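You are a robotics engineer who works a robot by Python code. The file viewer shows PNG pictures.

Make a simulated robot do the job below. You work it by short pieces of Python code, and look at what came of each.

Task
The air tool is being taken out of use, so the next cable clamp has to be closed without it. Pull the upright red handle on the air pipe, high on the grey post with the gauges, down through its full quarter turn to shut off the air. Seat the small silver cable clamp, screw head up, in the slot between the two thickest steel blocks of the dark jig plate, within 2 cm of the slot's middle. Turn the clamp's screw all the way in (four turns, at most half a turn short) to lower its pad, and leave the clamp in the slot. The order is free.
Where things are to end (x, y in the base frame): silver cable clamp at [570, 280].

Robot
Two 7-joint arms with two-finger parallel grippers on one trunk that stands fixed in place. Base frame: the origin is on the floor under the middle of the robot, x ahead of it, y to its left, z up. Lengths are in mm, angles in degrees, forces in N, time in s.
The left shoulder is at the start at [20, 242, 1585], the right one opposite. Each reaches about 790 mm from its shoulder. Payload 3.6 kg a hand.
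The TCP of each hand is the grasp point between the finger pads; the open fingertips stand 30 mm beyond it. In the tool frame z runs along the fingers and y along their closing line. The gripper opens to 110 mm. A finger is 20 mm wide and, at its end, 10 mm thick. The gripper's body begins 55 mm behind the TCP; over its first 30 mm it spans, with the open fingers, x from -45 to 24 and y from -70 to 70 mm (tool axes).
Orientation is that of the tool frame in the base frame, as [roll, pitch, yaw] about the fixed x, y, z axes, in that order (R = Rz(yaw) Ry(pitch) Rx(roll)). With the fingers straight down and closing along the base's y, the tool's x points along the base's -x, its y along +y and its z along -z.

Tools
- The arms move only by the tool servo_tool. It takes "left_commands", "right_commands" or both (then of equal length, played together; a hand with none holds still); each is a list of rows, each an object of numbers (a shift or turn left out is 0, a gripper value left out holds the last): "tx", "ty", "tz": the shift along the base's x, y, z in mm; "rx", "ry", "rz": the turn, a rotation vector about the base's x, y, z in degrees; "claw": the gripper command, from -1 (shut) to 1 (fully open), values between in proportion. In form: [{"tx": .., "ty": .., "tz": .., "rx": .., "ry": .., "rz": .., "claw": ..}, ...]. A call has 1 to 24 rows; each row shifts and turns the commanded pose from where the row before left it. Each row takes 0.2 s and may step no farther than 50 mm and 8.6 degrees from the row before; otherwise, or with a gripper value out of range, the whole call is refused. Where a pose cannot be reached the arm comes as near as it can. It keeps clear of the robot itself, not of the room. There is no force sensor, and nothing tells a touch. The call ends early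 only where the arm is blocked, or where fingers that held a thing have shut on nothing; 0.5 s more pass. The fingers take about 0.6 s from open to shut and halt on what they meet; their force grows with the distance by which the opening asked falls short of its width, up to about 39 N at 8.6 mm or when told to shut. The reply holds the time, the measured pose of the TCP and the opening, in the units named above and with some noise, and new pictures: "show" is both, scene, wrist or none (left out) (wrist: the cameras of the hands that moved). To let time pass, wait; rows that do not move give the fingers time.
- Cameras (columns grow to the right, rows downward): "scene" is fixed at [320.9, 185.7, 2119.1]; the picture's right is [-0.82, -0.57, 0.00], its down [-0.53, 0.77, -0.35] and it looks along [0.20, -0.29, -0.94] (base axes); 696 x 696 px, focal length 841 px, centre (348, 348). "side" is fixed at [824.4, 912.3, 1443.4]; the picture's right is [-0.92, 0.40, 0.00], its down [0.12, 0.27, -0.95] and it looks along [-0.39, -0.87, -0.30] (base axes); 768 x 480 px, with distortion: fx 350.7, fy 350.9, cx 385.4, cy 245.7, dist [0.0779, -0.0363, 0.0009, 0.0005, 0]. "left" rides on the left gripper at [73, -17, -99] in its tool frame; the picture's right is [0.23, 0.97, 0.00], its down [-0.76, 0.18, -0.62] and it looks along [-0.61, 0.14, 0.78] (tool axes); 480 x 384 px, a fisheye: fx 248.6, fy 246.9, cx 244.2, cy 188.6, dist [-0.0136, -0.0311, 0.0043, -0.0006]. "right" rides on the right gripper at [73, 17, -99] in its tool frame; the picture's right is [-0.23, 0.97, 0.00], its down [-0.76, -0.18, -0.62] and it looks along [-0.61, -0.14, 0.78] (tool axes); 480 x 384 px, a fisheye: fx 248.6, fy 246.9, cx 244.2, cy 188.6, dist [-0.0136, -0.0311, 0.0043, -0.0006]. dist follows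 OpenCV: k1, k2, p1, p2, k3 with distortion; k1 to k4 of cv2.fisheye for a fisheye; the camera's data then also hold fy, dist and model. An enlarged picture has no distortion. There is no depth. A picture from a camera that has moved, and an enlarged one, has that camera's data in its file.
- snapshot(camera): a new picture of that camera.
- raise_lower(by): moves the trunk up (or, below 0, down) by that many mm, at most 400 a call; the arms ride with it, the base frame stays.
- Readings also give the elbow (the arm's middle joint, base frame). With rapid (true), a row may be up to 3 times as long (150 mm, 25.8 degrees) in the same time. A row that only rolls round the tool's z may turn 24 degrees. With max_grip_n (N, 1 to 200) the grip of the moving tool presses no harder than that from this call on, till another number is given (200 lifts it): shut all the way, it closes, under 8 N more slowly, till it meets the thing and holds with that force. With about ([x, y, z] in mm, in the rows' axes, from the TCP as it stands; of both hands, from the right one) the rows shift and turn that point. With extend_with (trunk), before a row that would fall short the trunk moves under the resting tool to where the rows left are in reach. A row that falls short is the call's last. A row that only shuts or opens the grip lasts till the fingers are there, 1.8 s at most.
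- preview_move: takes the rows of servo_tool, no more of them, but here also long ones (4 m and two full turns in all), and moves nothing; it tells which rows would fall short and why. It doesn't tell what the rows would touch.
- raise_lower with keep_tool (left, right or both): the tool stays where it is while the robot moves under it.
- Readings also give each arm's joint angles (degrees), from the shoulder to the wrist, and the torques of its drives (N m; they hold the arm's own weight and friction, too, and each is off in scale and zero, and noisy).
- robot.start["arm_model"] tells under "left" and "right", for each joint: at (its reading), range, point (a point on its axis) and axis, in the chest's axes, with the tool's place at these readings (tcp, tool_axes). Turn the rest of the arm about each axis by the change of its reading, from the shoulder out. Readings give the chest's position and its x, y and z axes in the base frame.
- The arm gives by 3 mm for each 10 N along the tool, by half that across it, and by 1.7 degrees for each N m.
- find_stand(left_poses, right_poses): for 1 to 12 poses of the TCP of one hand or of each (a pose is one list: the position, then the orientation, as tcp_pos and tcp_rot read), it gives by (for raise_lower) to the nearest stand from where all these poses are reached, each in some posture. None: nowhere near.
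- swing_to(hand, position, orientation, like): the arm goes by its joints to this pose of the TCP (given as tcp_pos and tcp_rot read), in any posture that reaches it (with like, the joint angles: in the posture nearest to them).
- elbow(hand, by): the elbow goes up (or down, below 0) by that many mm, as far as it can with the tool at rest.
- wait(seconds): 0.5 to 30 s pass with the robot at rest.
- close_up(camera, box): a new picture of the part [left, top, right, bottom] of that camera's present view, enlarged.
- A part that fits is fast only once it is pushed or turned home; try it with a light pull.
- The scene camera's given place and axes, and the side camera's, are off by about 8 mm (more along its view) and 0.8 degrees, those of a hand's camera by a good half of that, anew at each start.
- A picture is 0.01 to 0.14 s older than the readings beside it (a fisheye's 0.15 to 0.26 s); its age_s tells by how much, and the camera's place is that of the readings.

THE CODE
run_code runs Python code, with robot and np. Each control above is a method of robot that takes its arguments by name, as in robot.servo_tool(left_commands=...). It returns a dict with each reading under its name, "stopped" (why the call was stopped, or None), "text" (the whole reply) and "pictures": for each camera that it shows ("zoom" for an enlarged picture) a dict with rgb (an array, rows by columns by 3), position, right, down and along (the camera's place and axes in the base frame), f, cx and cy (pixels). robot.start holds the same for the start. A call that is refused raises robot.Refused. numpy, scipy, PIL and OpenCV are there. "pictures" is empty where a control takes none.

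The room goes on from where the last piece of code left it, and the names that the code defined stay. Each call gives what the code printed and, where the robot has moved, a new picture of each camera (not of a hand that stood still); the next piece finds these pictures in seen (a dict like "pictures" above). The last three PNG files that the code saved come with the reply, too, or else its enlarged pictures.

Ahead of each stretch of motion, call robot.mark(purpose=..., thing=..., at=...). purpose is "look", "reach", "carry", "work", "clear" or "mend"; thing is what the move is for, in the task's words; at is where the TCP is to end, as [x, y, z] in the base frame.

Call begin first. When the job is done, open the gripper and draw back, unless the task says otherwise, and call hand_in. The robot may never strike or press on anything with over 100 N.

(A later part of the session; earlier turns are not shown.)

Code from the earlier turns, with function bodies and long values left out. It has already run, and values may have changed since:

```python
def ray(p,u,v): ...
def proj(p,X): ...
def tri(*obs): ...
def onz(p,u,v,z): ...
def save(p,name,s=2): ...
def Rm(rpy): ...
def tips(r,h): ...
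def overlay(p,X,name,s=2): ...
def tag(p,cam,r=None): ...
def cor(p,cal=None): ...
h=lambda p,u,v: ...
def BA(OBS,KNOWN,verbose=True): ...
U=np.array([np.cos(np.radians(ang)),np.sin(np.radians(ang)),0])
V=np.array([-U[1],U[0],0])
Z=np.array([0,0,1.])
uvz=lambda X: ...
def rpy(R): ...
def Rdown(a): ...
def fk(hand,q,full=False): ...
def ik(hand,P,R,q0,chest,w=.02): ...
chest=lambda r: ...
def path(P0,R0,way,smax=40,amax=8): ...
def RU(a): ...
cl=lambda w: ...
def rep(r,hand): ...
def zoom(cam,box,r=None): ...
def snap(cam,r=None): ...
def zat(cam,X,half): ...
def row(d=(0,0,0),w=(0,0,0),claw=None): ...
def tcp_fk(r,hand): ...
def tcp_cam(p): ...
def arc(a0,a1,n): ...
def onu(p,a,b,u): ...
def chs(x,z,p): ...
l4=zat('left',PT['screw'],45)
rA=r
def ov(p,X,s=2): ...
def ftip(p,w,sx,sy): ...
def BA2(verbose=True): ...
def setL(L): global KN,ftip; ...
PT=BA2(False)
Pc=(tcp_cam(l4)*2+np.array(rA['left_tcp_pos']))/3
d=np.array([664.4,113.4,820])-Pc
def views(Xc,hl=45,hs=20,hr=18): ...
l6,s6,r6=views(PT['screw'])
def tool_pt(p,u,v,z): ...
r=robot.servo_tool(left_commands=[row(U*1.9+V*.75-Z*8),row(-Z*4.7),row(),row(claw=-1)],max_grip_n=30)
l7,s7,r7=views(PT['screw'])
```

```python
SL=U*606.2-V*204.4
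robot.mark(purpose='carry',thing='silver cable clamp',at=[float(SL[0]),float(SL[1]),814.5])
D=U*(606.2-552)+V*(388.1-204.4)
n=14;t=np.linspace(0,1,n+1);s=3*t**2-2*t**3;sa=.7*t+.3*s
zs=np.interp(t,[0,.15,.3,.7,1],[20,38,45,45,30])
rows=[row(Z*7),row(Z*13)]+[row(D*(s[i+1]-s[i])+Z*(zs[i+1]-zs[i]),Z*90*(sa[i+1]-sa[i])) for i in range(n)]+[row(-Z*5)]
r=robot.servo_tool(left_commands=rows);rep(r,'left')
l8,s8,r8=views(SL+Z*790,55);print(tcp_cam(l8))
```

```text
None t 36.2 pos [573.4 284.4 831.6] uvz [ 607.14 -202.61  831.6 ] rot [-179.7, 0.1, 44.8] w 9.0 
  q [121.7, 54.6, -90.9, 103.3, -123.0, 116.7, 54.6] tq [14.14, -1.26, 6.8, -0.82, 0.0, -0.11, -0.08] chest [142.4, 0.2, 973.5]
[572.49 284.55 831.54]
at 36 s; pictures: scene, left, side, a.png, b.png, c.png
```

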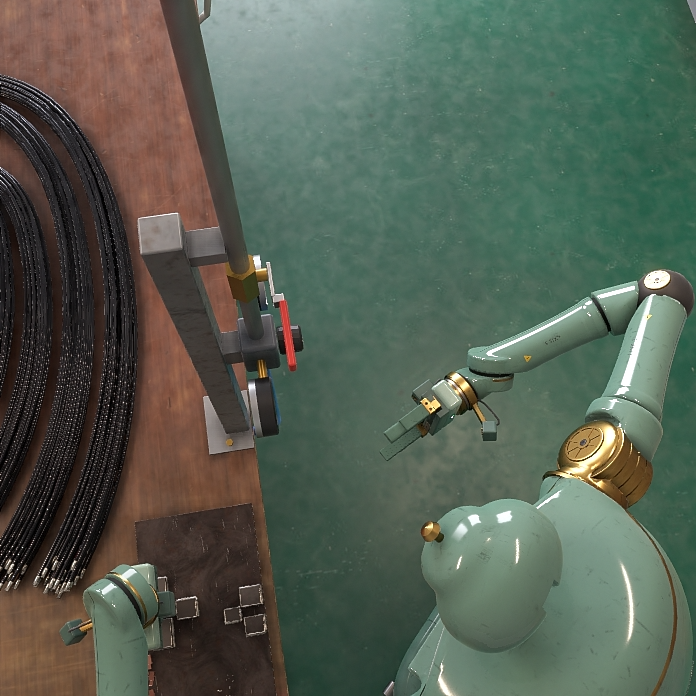

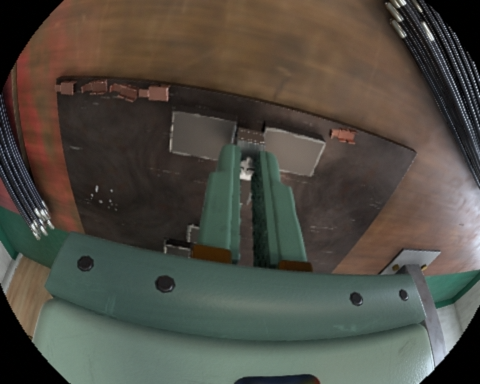

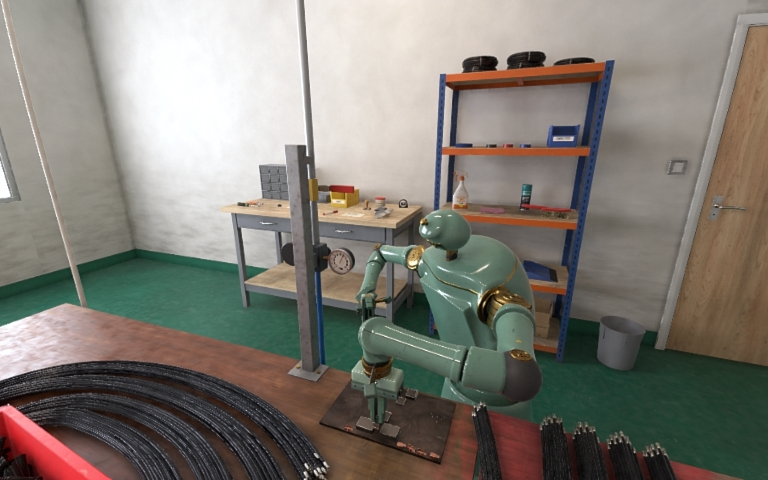

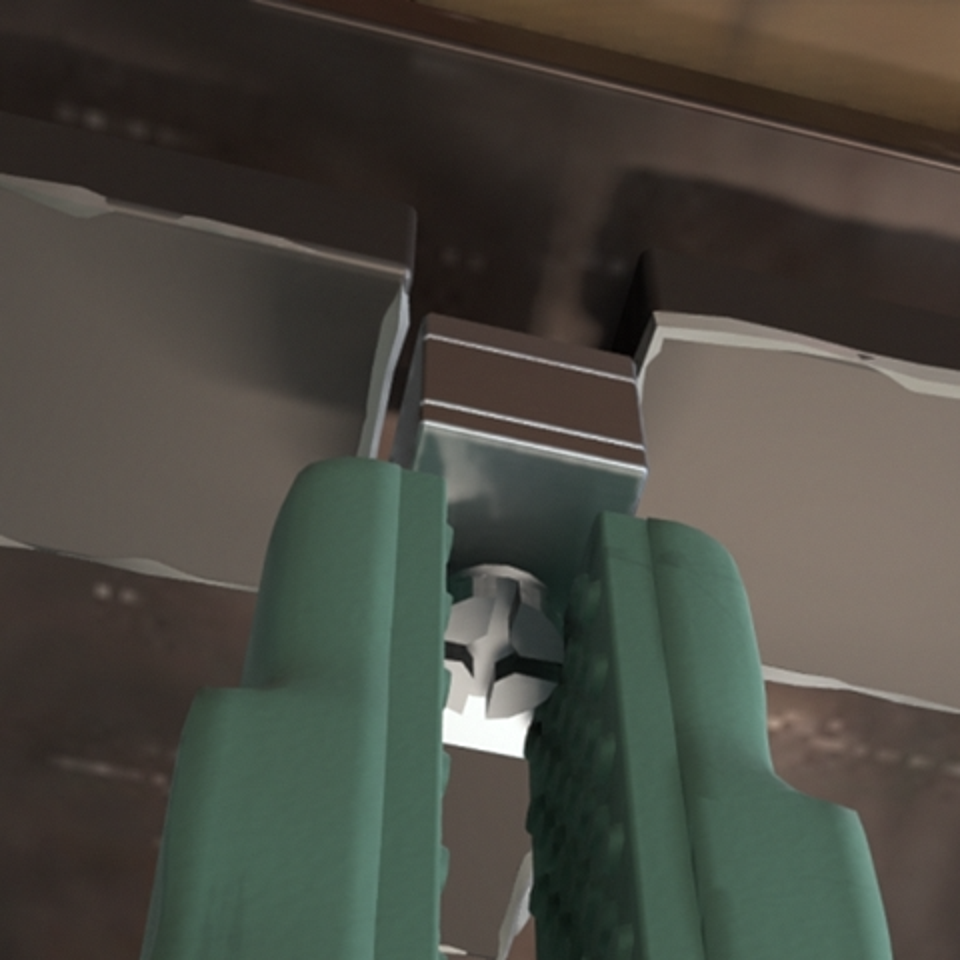

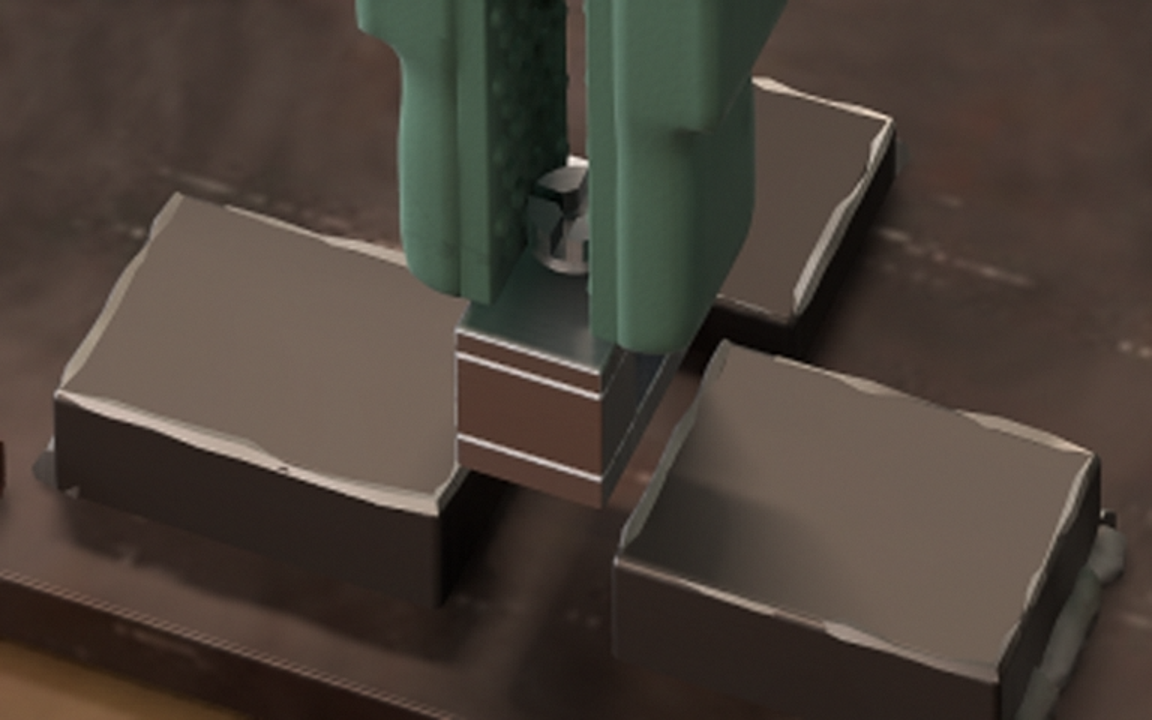

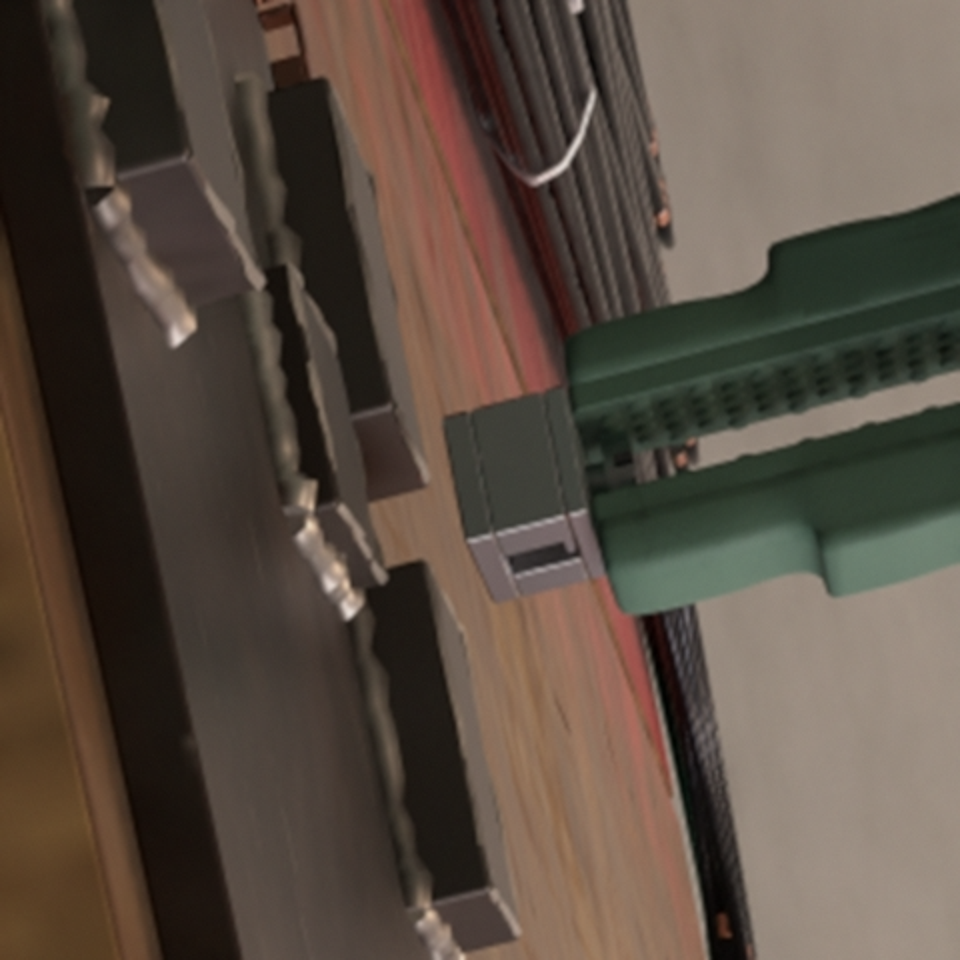

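```python
for nm,uv,u in [('cb+',(444,417),594),('cb-',(468,540),594),('ct+',(558,388),594),('ct-',(585,511),594),('B1',(388,405),591),('A2',(420,561),591),('A1',(492,889),591),('cbfar',(495,601),620),('B0',(428,483),621)]:
    print(nm,uvz(onu(r8,uv[0]/2,uv[1]/2,u)))
print('clamp bottom',[tool_pt(l8,a/2,b/2,47.8) for a,b in[(427,313),(635,357)]],'top',[tool_pt(l8,a/2,b/2,31.6) for a,b in[(421,424),(648,470)]])
for z in(53,54):print('blocks',[tool_pt(l8,a/2,b/2,z) for a,b in[(413,274),(653,311),(376,458)]],[tool_pt(l8,a/2,b/2,z+12) for a,b in[(417,209),(645,250)]])
for nm,uv in [('A3t',(440,512)),('A3b',(441,605)),('B0t',(614,561)),('B0b',(615,654)),('cb-',(457,466)),('cb+',(602,506))]:print(nm,uvz(onu(s8,uv[0]/1.5,uv[1]/1.5,621.2 if nm[0]!='c' else 619.5)))
```

```text
cb+ [ 594.   -196.52  788.62]
cb- [ 594.   -211.99  788.52]
ct+ [ 594.   -196.71  804.23]
ct- [ 594.   -212.21  804.61]
B1 [ 591.   -194.43  781.89]
A2 [ 591.   -214.01  781.91]
A1 [ 591.   -256.24  782.6 ]
cbfar [ 620.   -211.78  788.45]
B0 [ 621.   -194.28  782.39]
clamp bottom [array([13.42, -7.72, 47.8 ]), array([13.51,  8.03, 47.8 ])] top [array([12.96, -7.75, 31.6 ]), array([13.07,  8.02, 31.6 ])]
blocks [array([13.86, -8.98, 53.  ]), array([15.09,  9.33, 53.  ]), array([-1.92, -8.63, 53.  ])] [array([14.02, -8.97, 65.  ]), array([14.85,  9.61, 65.  ])]
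blocks [array([13.43, -8.91, 54.  ]), array([14.66,  9.53, 54.  ]), array([-2.46, -8.56, 54.  ])] [array([13.62, -8.91, 66.  ]), array([14.45,  9.79, 66.  ])]
A3t [ 621.2  -213.31  782.51]
A3b [ 621.2  -213.35  770.94]
B0t [ 621.2  -194.61  783.23]
B0b [ 621.2  -194.57  771.75]
cb- [ 619.5  -212.15  787.07]
cb+ [ 619.5  -196.57  787.72]
at 36 s; pictures: none, as the robot has not moved
```

```python
r=robot.servo_tool(left_commands=[row(-Z*5),row(-Z*6),row(-Z*5),row(-Z*2.8)]);rep(r,'left')
l9,s9,r9=views(SL+Z*783,55,16,14);print(tcp_cam(l9))
print(robot.preview_move(left_commands=[row(w=-Z*18)]*12)['text'])
```

```text
None t 37.4 pos [573.8 282.1 815.1] uvz [ 605.8  -204.52  815.1 ] rot [179.9, 0.0, 44.8] w 9.0 
  q [119.1, 55.0, -90.6, 103.7, -123.4, 114.0, 56.0] tq [12.13, -1.46, 5.44, -0.9, 0.02, -0.32, -0.03] chest [142.1, 0.1, 973.6]
[574.   284.58 814.23]
every row is in reach
at 37 s; pictures: scene, left, side, a.png, b.png, c.png
```

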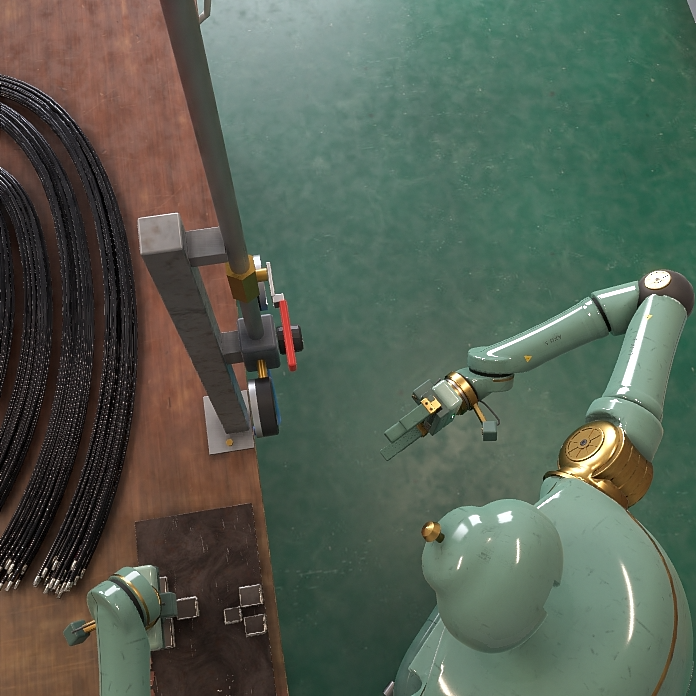

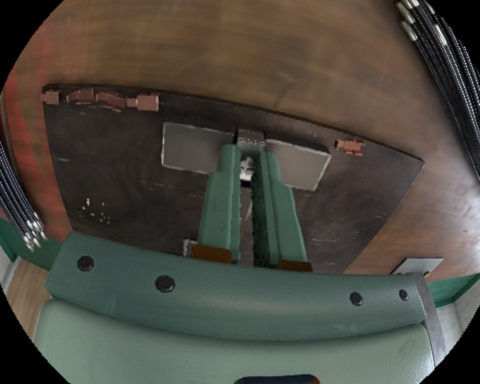

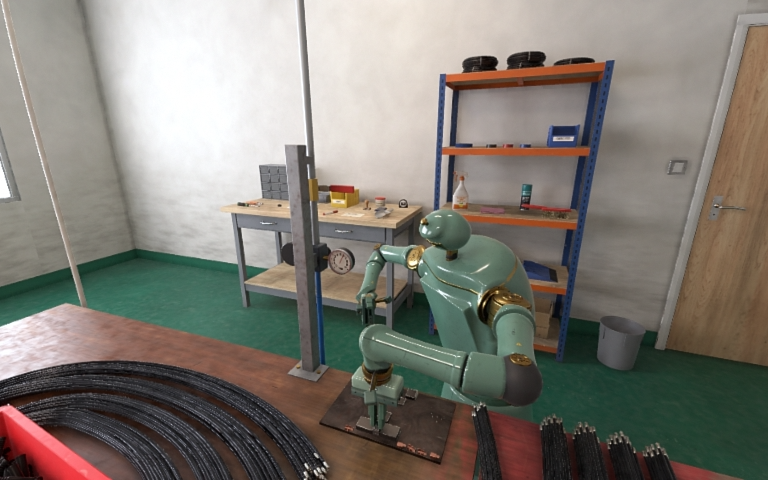

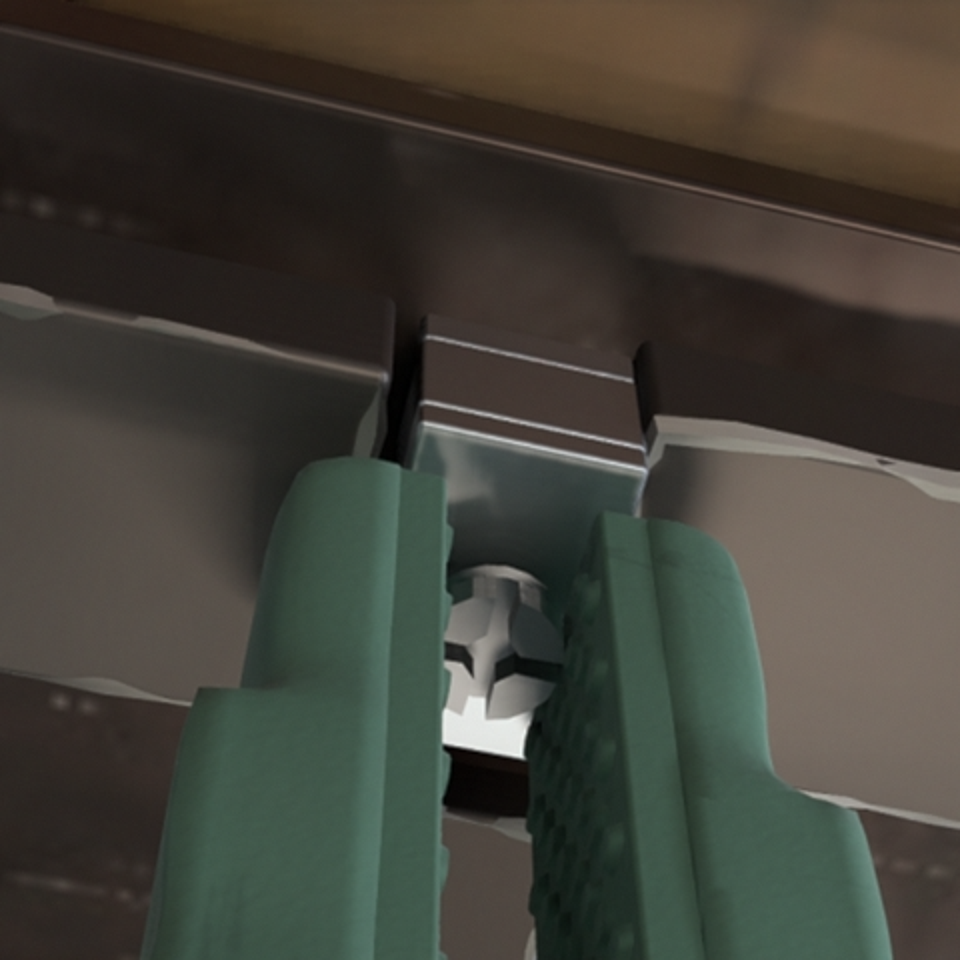

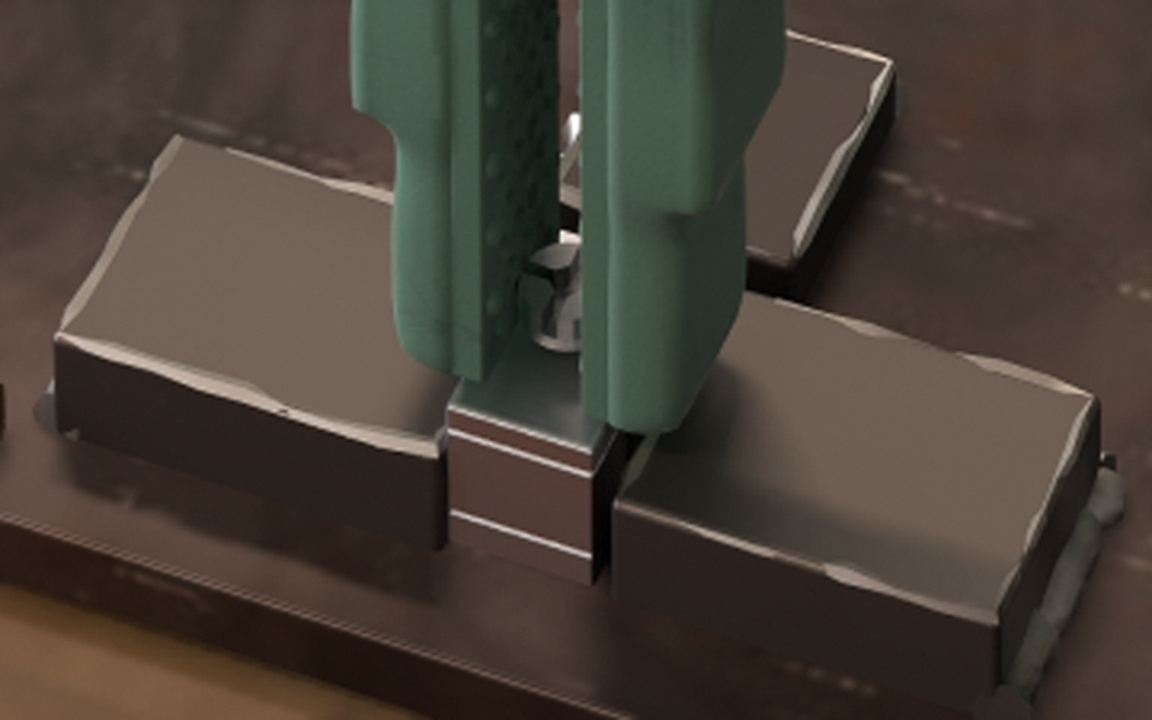

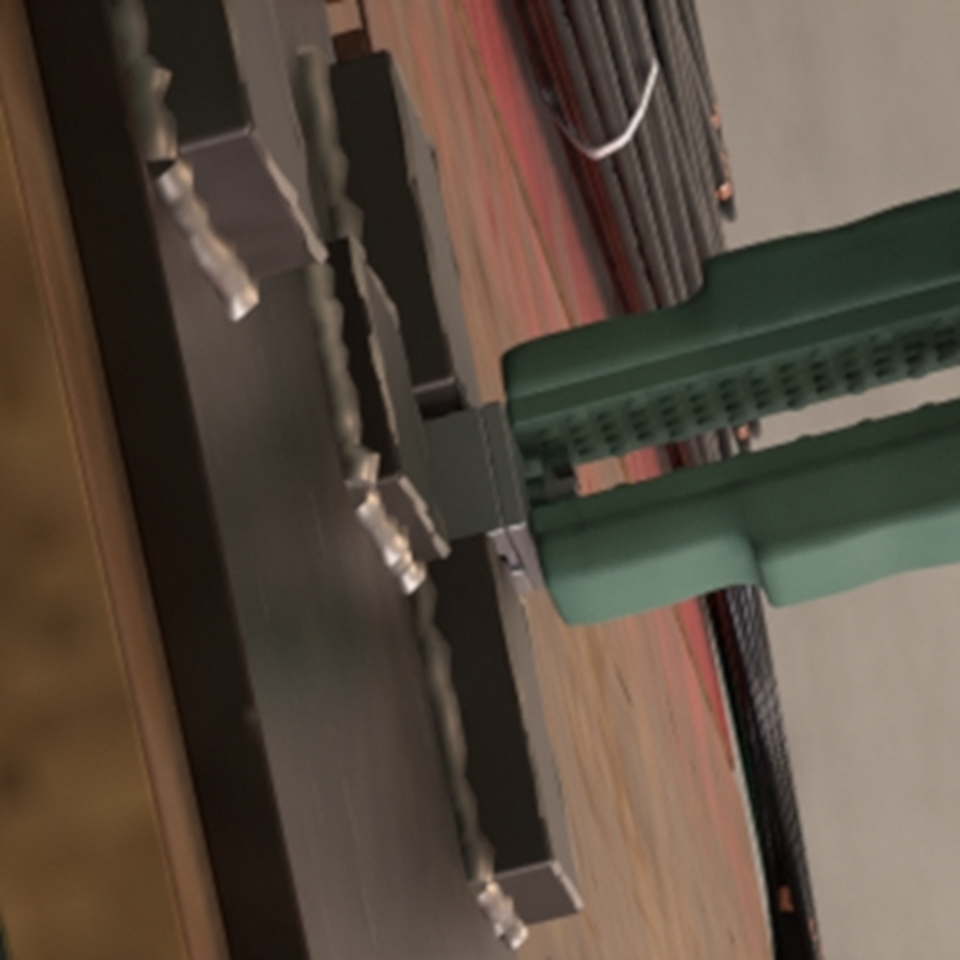

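```python
print(uvz(onu(r9,524/2,523/2,594)))
robot.mark(purpose='work',thing="clamp's screw",at=[float(SL[0]),float(SL[1]),814.5])
rows=[row(V*.6,-Z*6)]+[row(w=-Z*a) for a in [12]+[20]*9+[18]]
r=robot.servo_tool(left_commands=rows,max_grip_n=36);rep(r,'left')
l10,s10,r10=views(SL+Z*783,55,16,14);print(tcp_cam(l10))
```

```text
[ 594.   -212.92  787.47]
None t 40.2 pos [573.3 284.  815.1] uvz [ 606.79 -202.82  815.1 ] rot [-180.0, 0.1, -170.9] w 9.0 
  q [134.6, 53.3, -111.3, 103.7, -109.6, 100.3, -154.4] tq [11.26, -3.33, 4.88, -1.24, -0.11, -0.28, -0.11] chest [141.6, 0.0, 973.9]
[573.46 284.56 815.13]
at 40 s; pictures: scene, left, side, a.png, b.png, c.png
```

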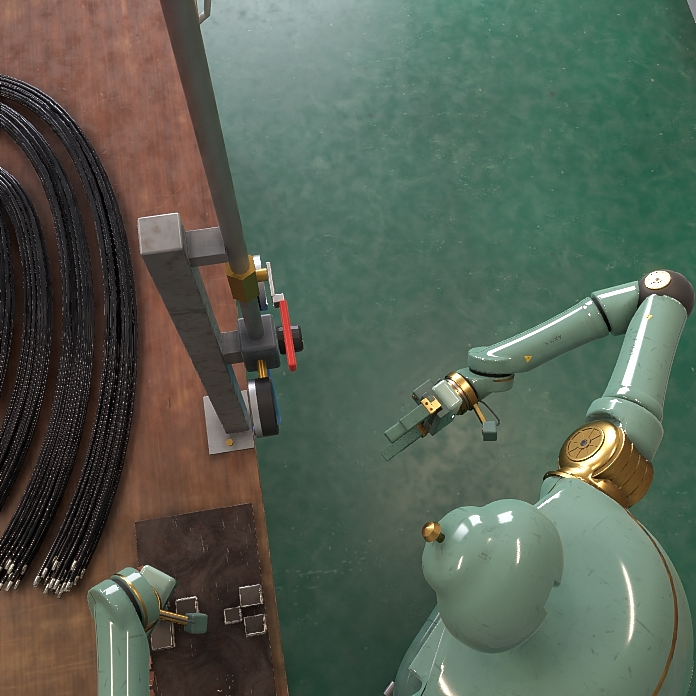

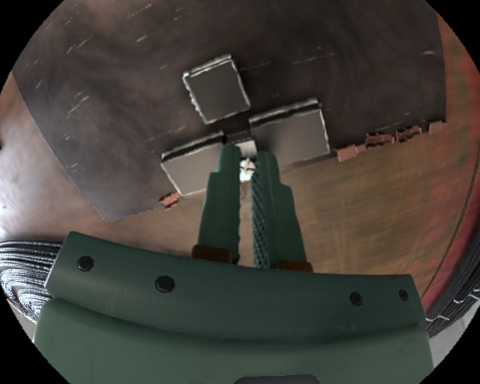

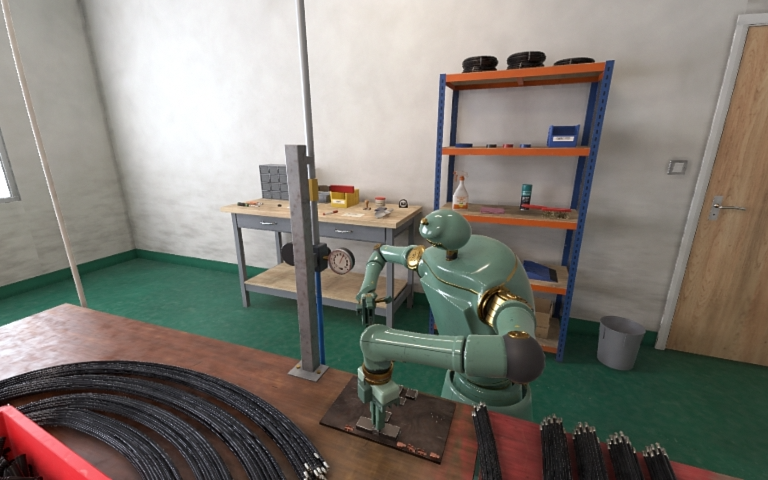

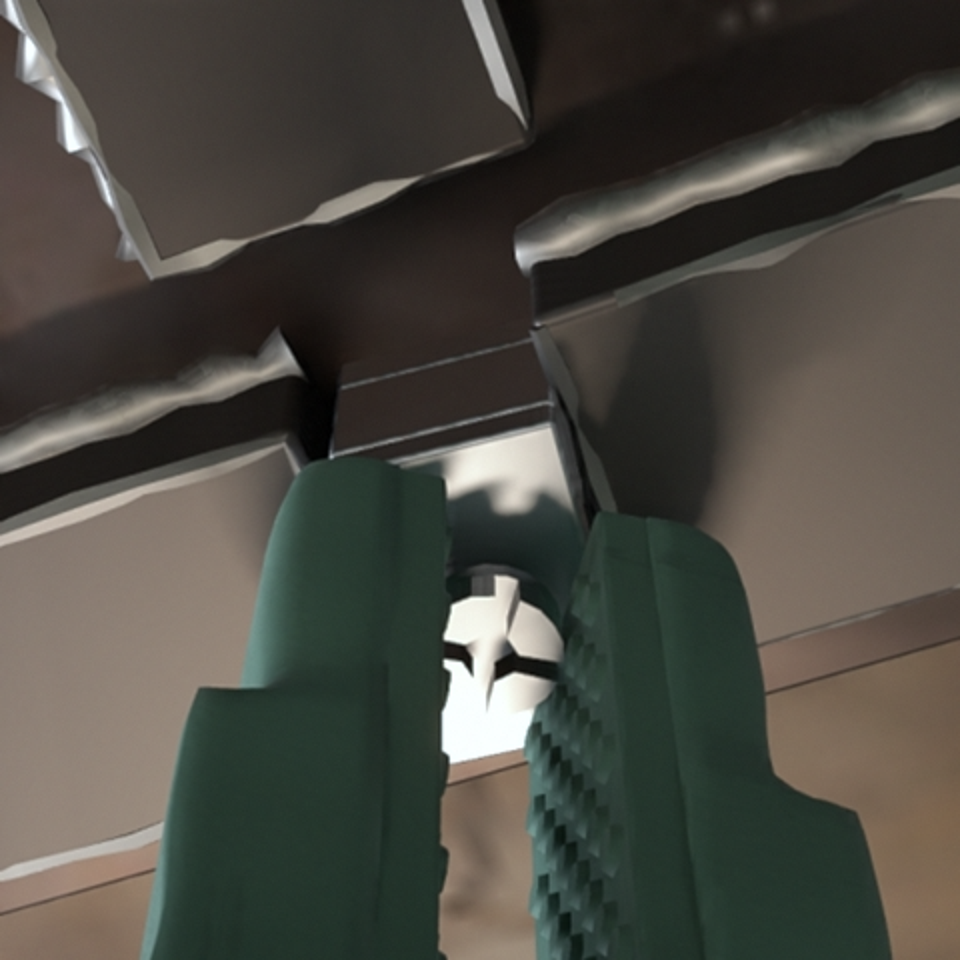

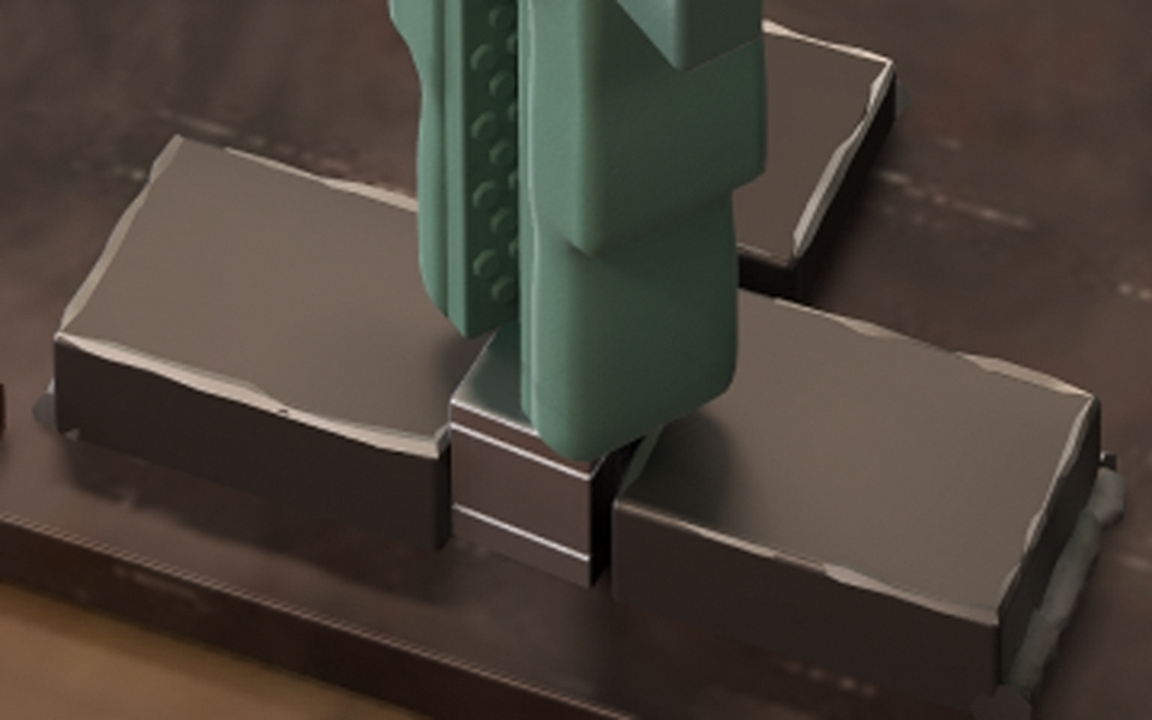

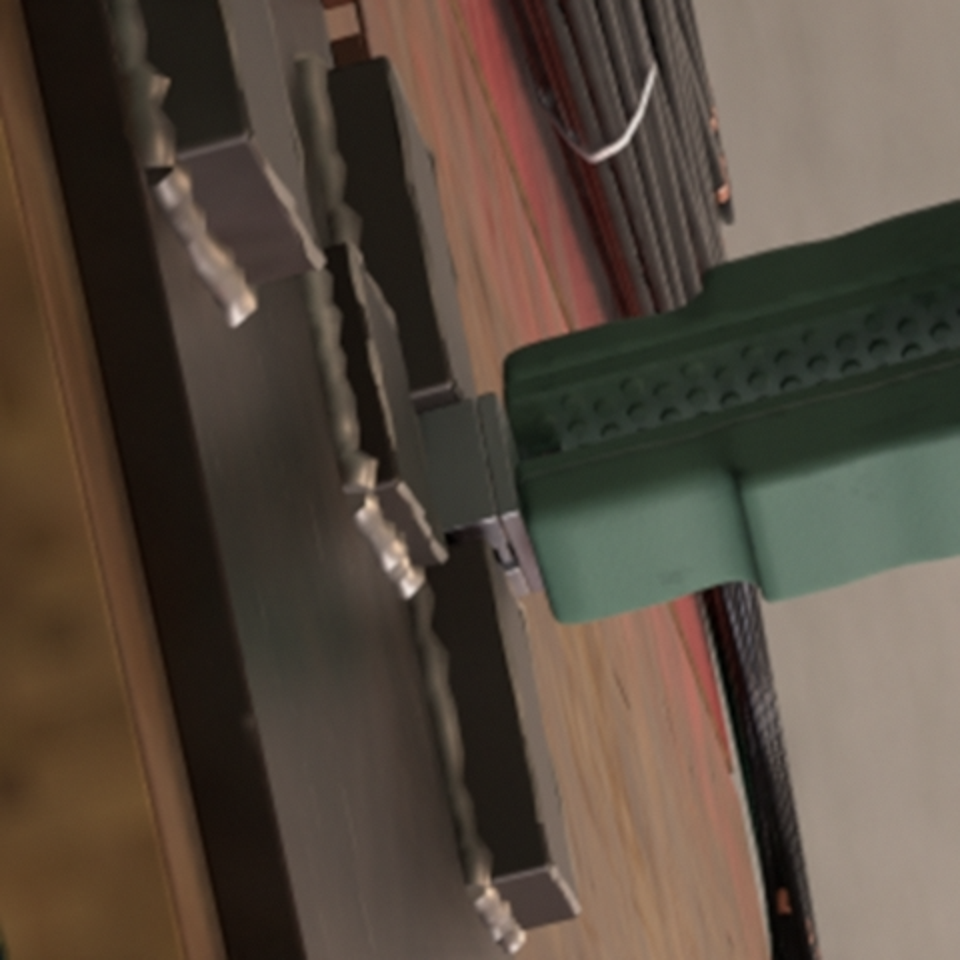

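```python
rows=[row(Z*1.7),row(claw=cl(19))]+[row(w=Z*24)]*13
print(robot.preview_move(left_commands=rows)['text'])
r=robot.servo_tool(left_commands=rows);rep(r,'left')
l11,s11,r11=views(SL+Z*783,55,16,14);print(tcp_cam(l11))
```

```text
every row is in reach
None t 43.9 pos [574.4 283.1 815.6] uvz [ 606.93 -204.24  815.6 ] rot [179.9, 0.1, 141.4] w 20.1 
  q [108.9, 54.3, -77.4, 103.7, -133.3, 123.4, 147.5] tq [13.04, -0.46, 6.66, -0.19, -0.03, -0.06, 0.02] chest [142.6, -0.2, 974.2]
[574.5  283.57 814.66]
at 44 s; pictures: scene, left, side, a.png, b.png, c.png
```

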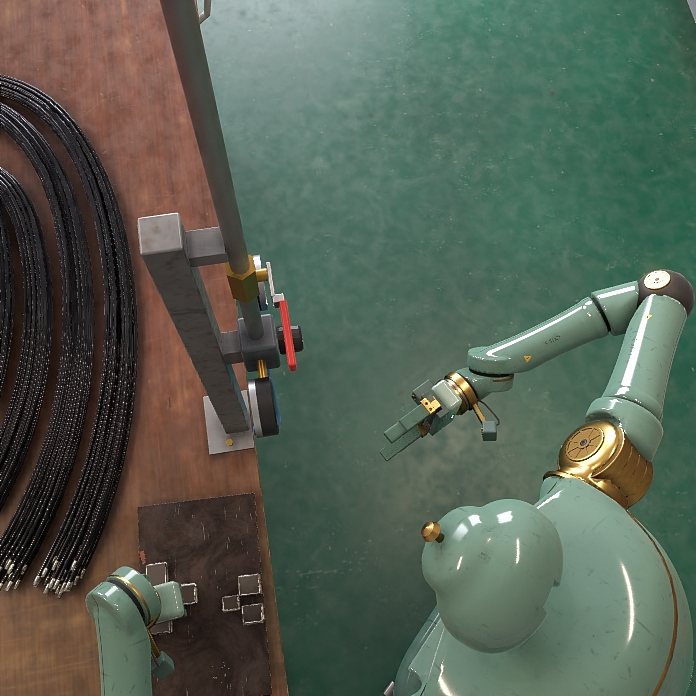

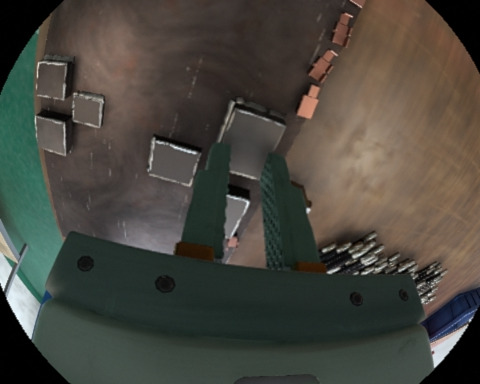

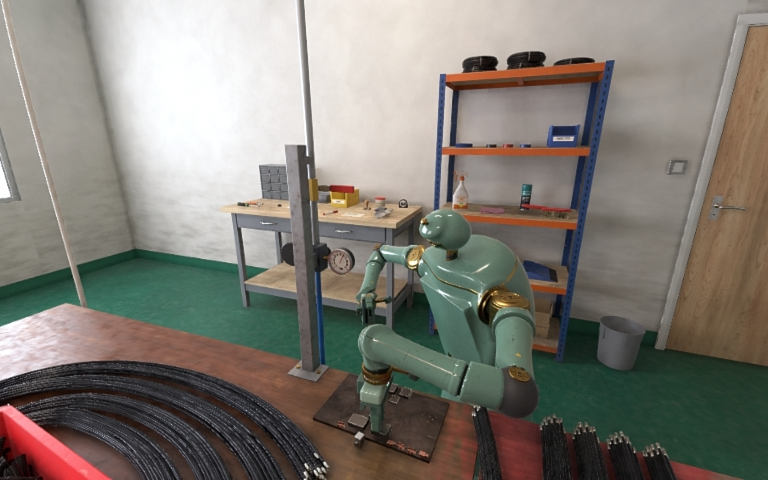

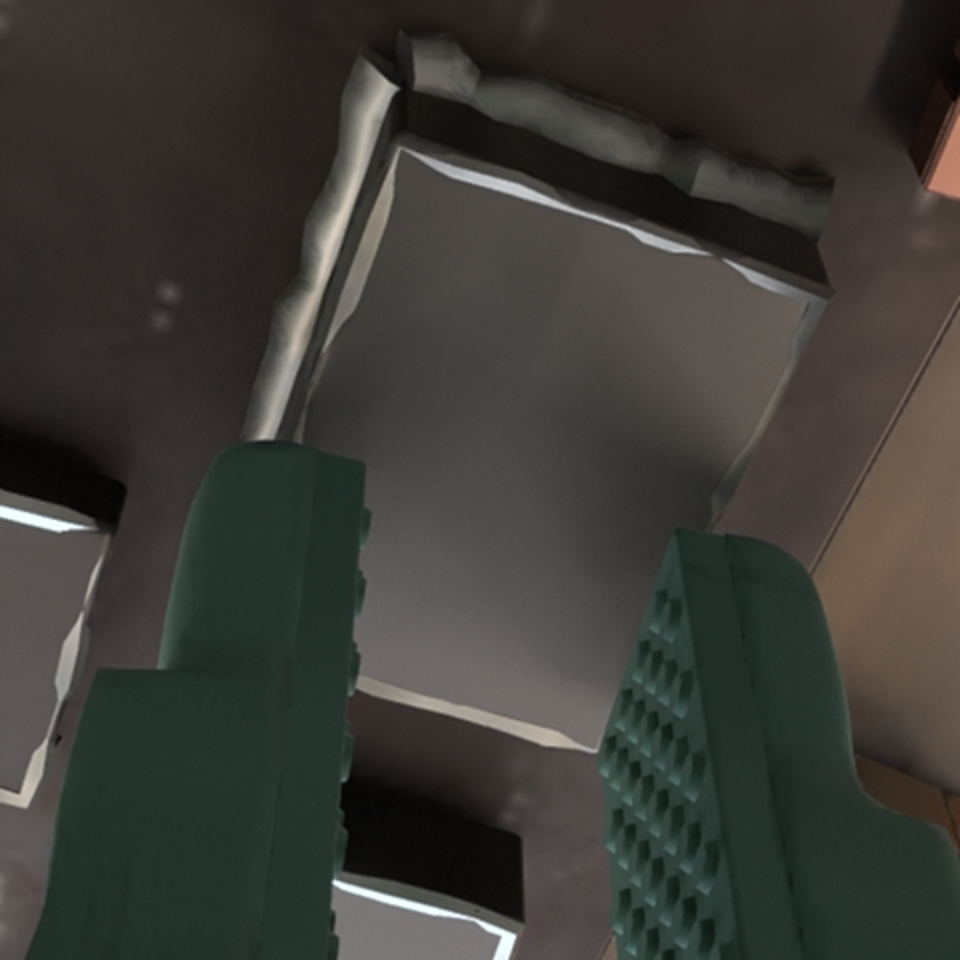

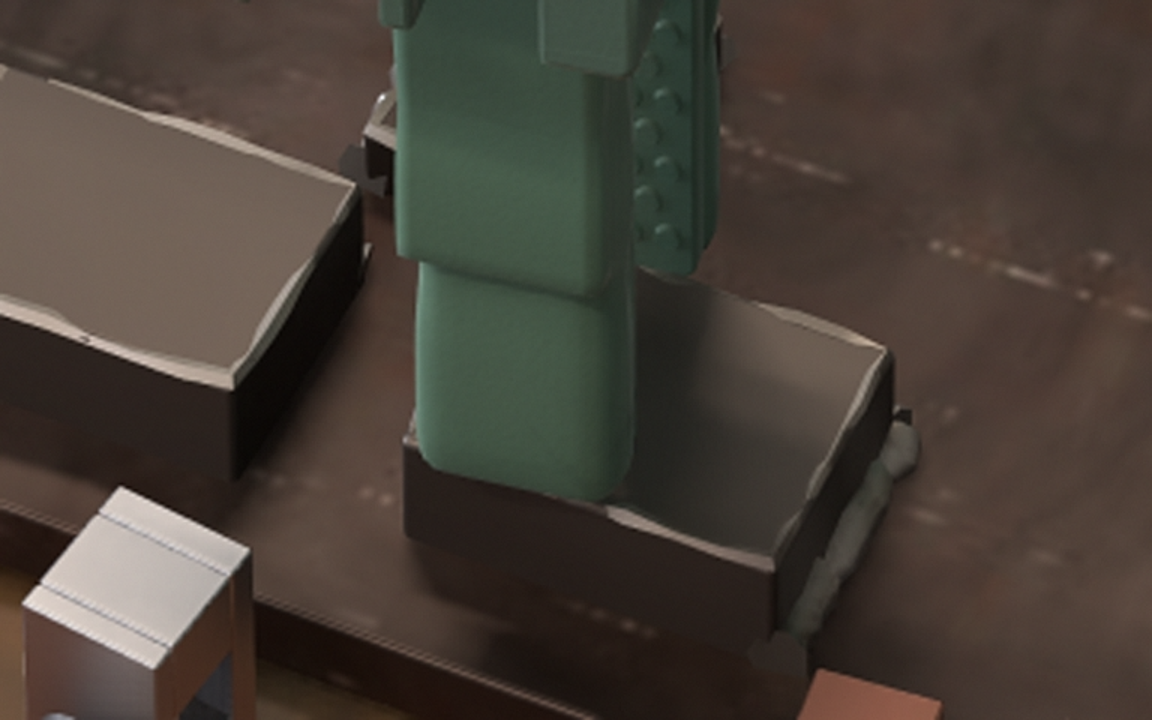

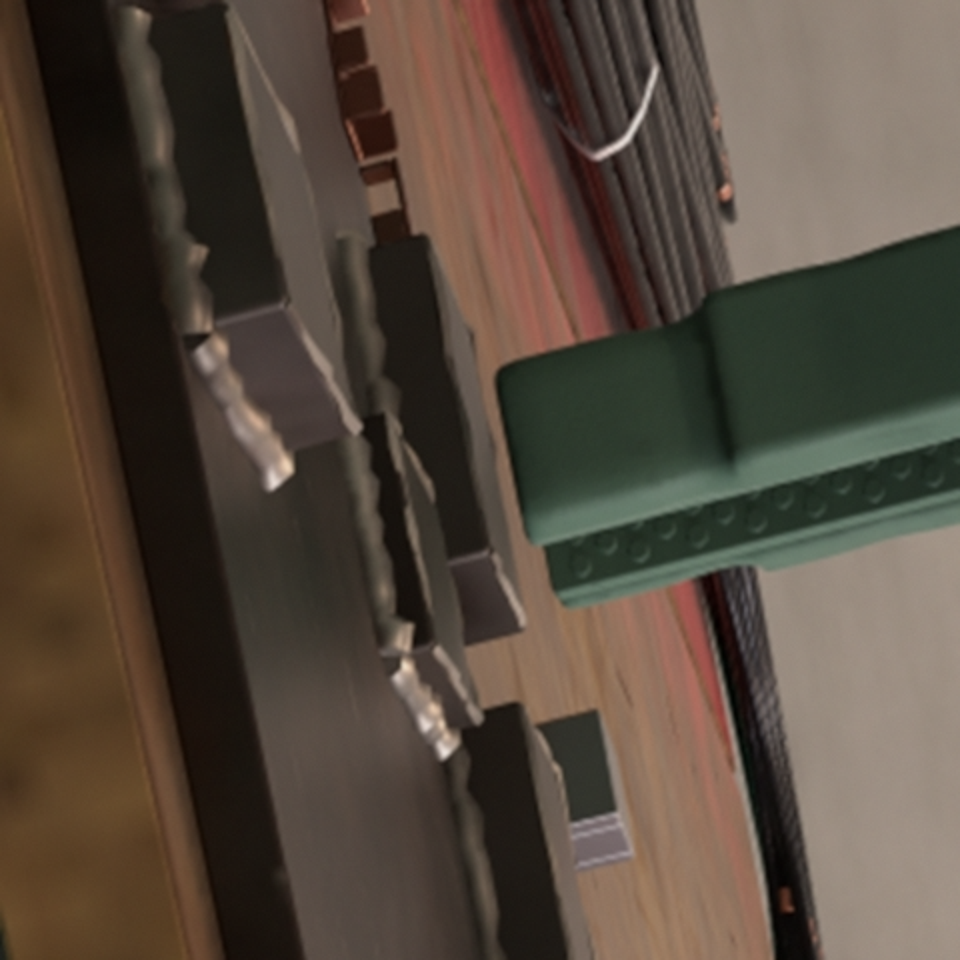

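```python
m1=zat('side',U*640-V*232+Z*775,20)
m2=zoom('left',[265,160,345,240])
m3=zoom('scene',[110,470,290,696])
save(m1,'a.png',1.5);save(m2,'b.png');save(m3,'c.png',1.5)
print(uvz(onu(r11,497/2,373/2,587)),uvz(onu(r11,564/2,606/2,618)),uvz(onu(r9,503/2,357/2,597)),uvz(onu(r9,531/2,505/2,597)))
for nm,uv in [('A3t',(233,387)),('A2t',(359,183)),('B0t',(404,436)),('B3t',(774,572)),('B2t',(891,351))]:print(nm,uvz(onz(cor(s11),uv[0]/1.5,uv[1]/1.5,782.7)))
for nm,uv in [('A3t',(440,454)),('B0t',(614,502)),('B3t',(1000,627)),('B2t',(1098,397))]:print(nm,uvz(onz(cor(s9),uv[0]/1.5,uv[1]/1.5,782.7)))
```

```text
[ 587.   -196.67  788.49] [ 618.   -216.56  788.71] [ 597.   -191.29  788.87] [ 597.   -209.95  788.63]
A3t [ 621.11 -235.98  782.7 ]
A2t [ 591.81 -235.24  782.7 ]
B0t [ 620.55 -217.5   782.7 ]
B3t [ 622.79 -177.06  782.7 ]
B2t [ 592.6 -176.2  782.7]
A3t [ 621.33 -213.25  782.7 ]
B0t [ 620.55 -194.88  782.7 ]
B3t [ 620.96 -154.26  782.7 ]
B2t [ 590.56 -154.83  782.7 ]
at 44 s; pictures: a.png, b.png, c.png
```

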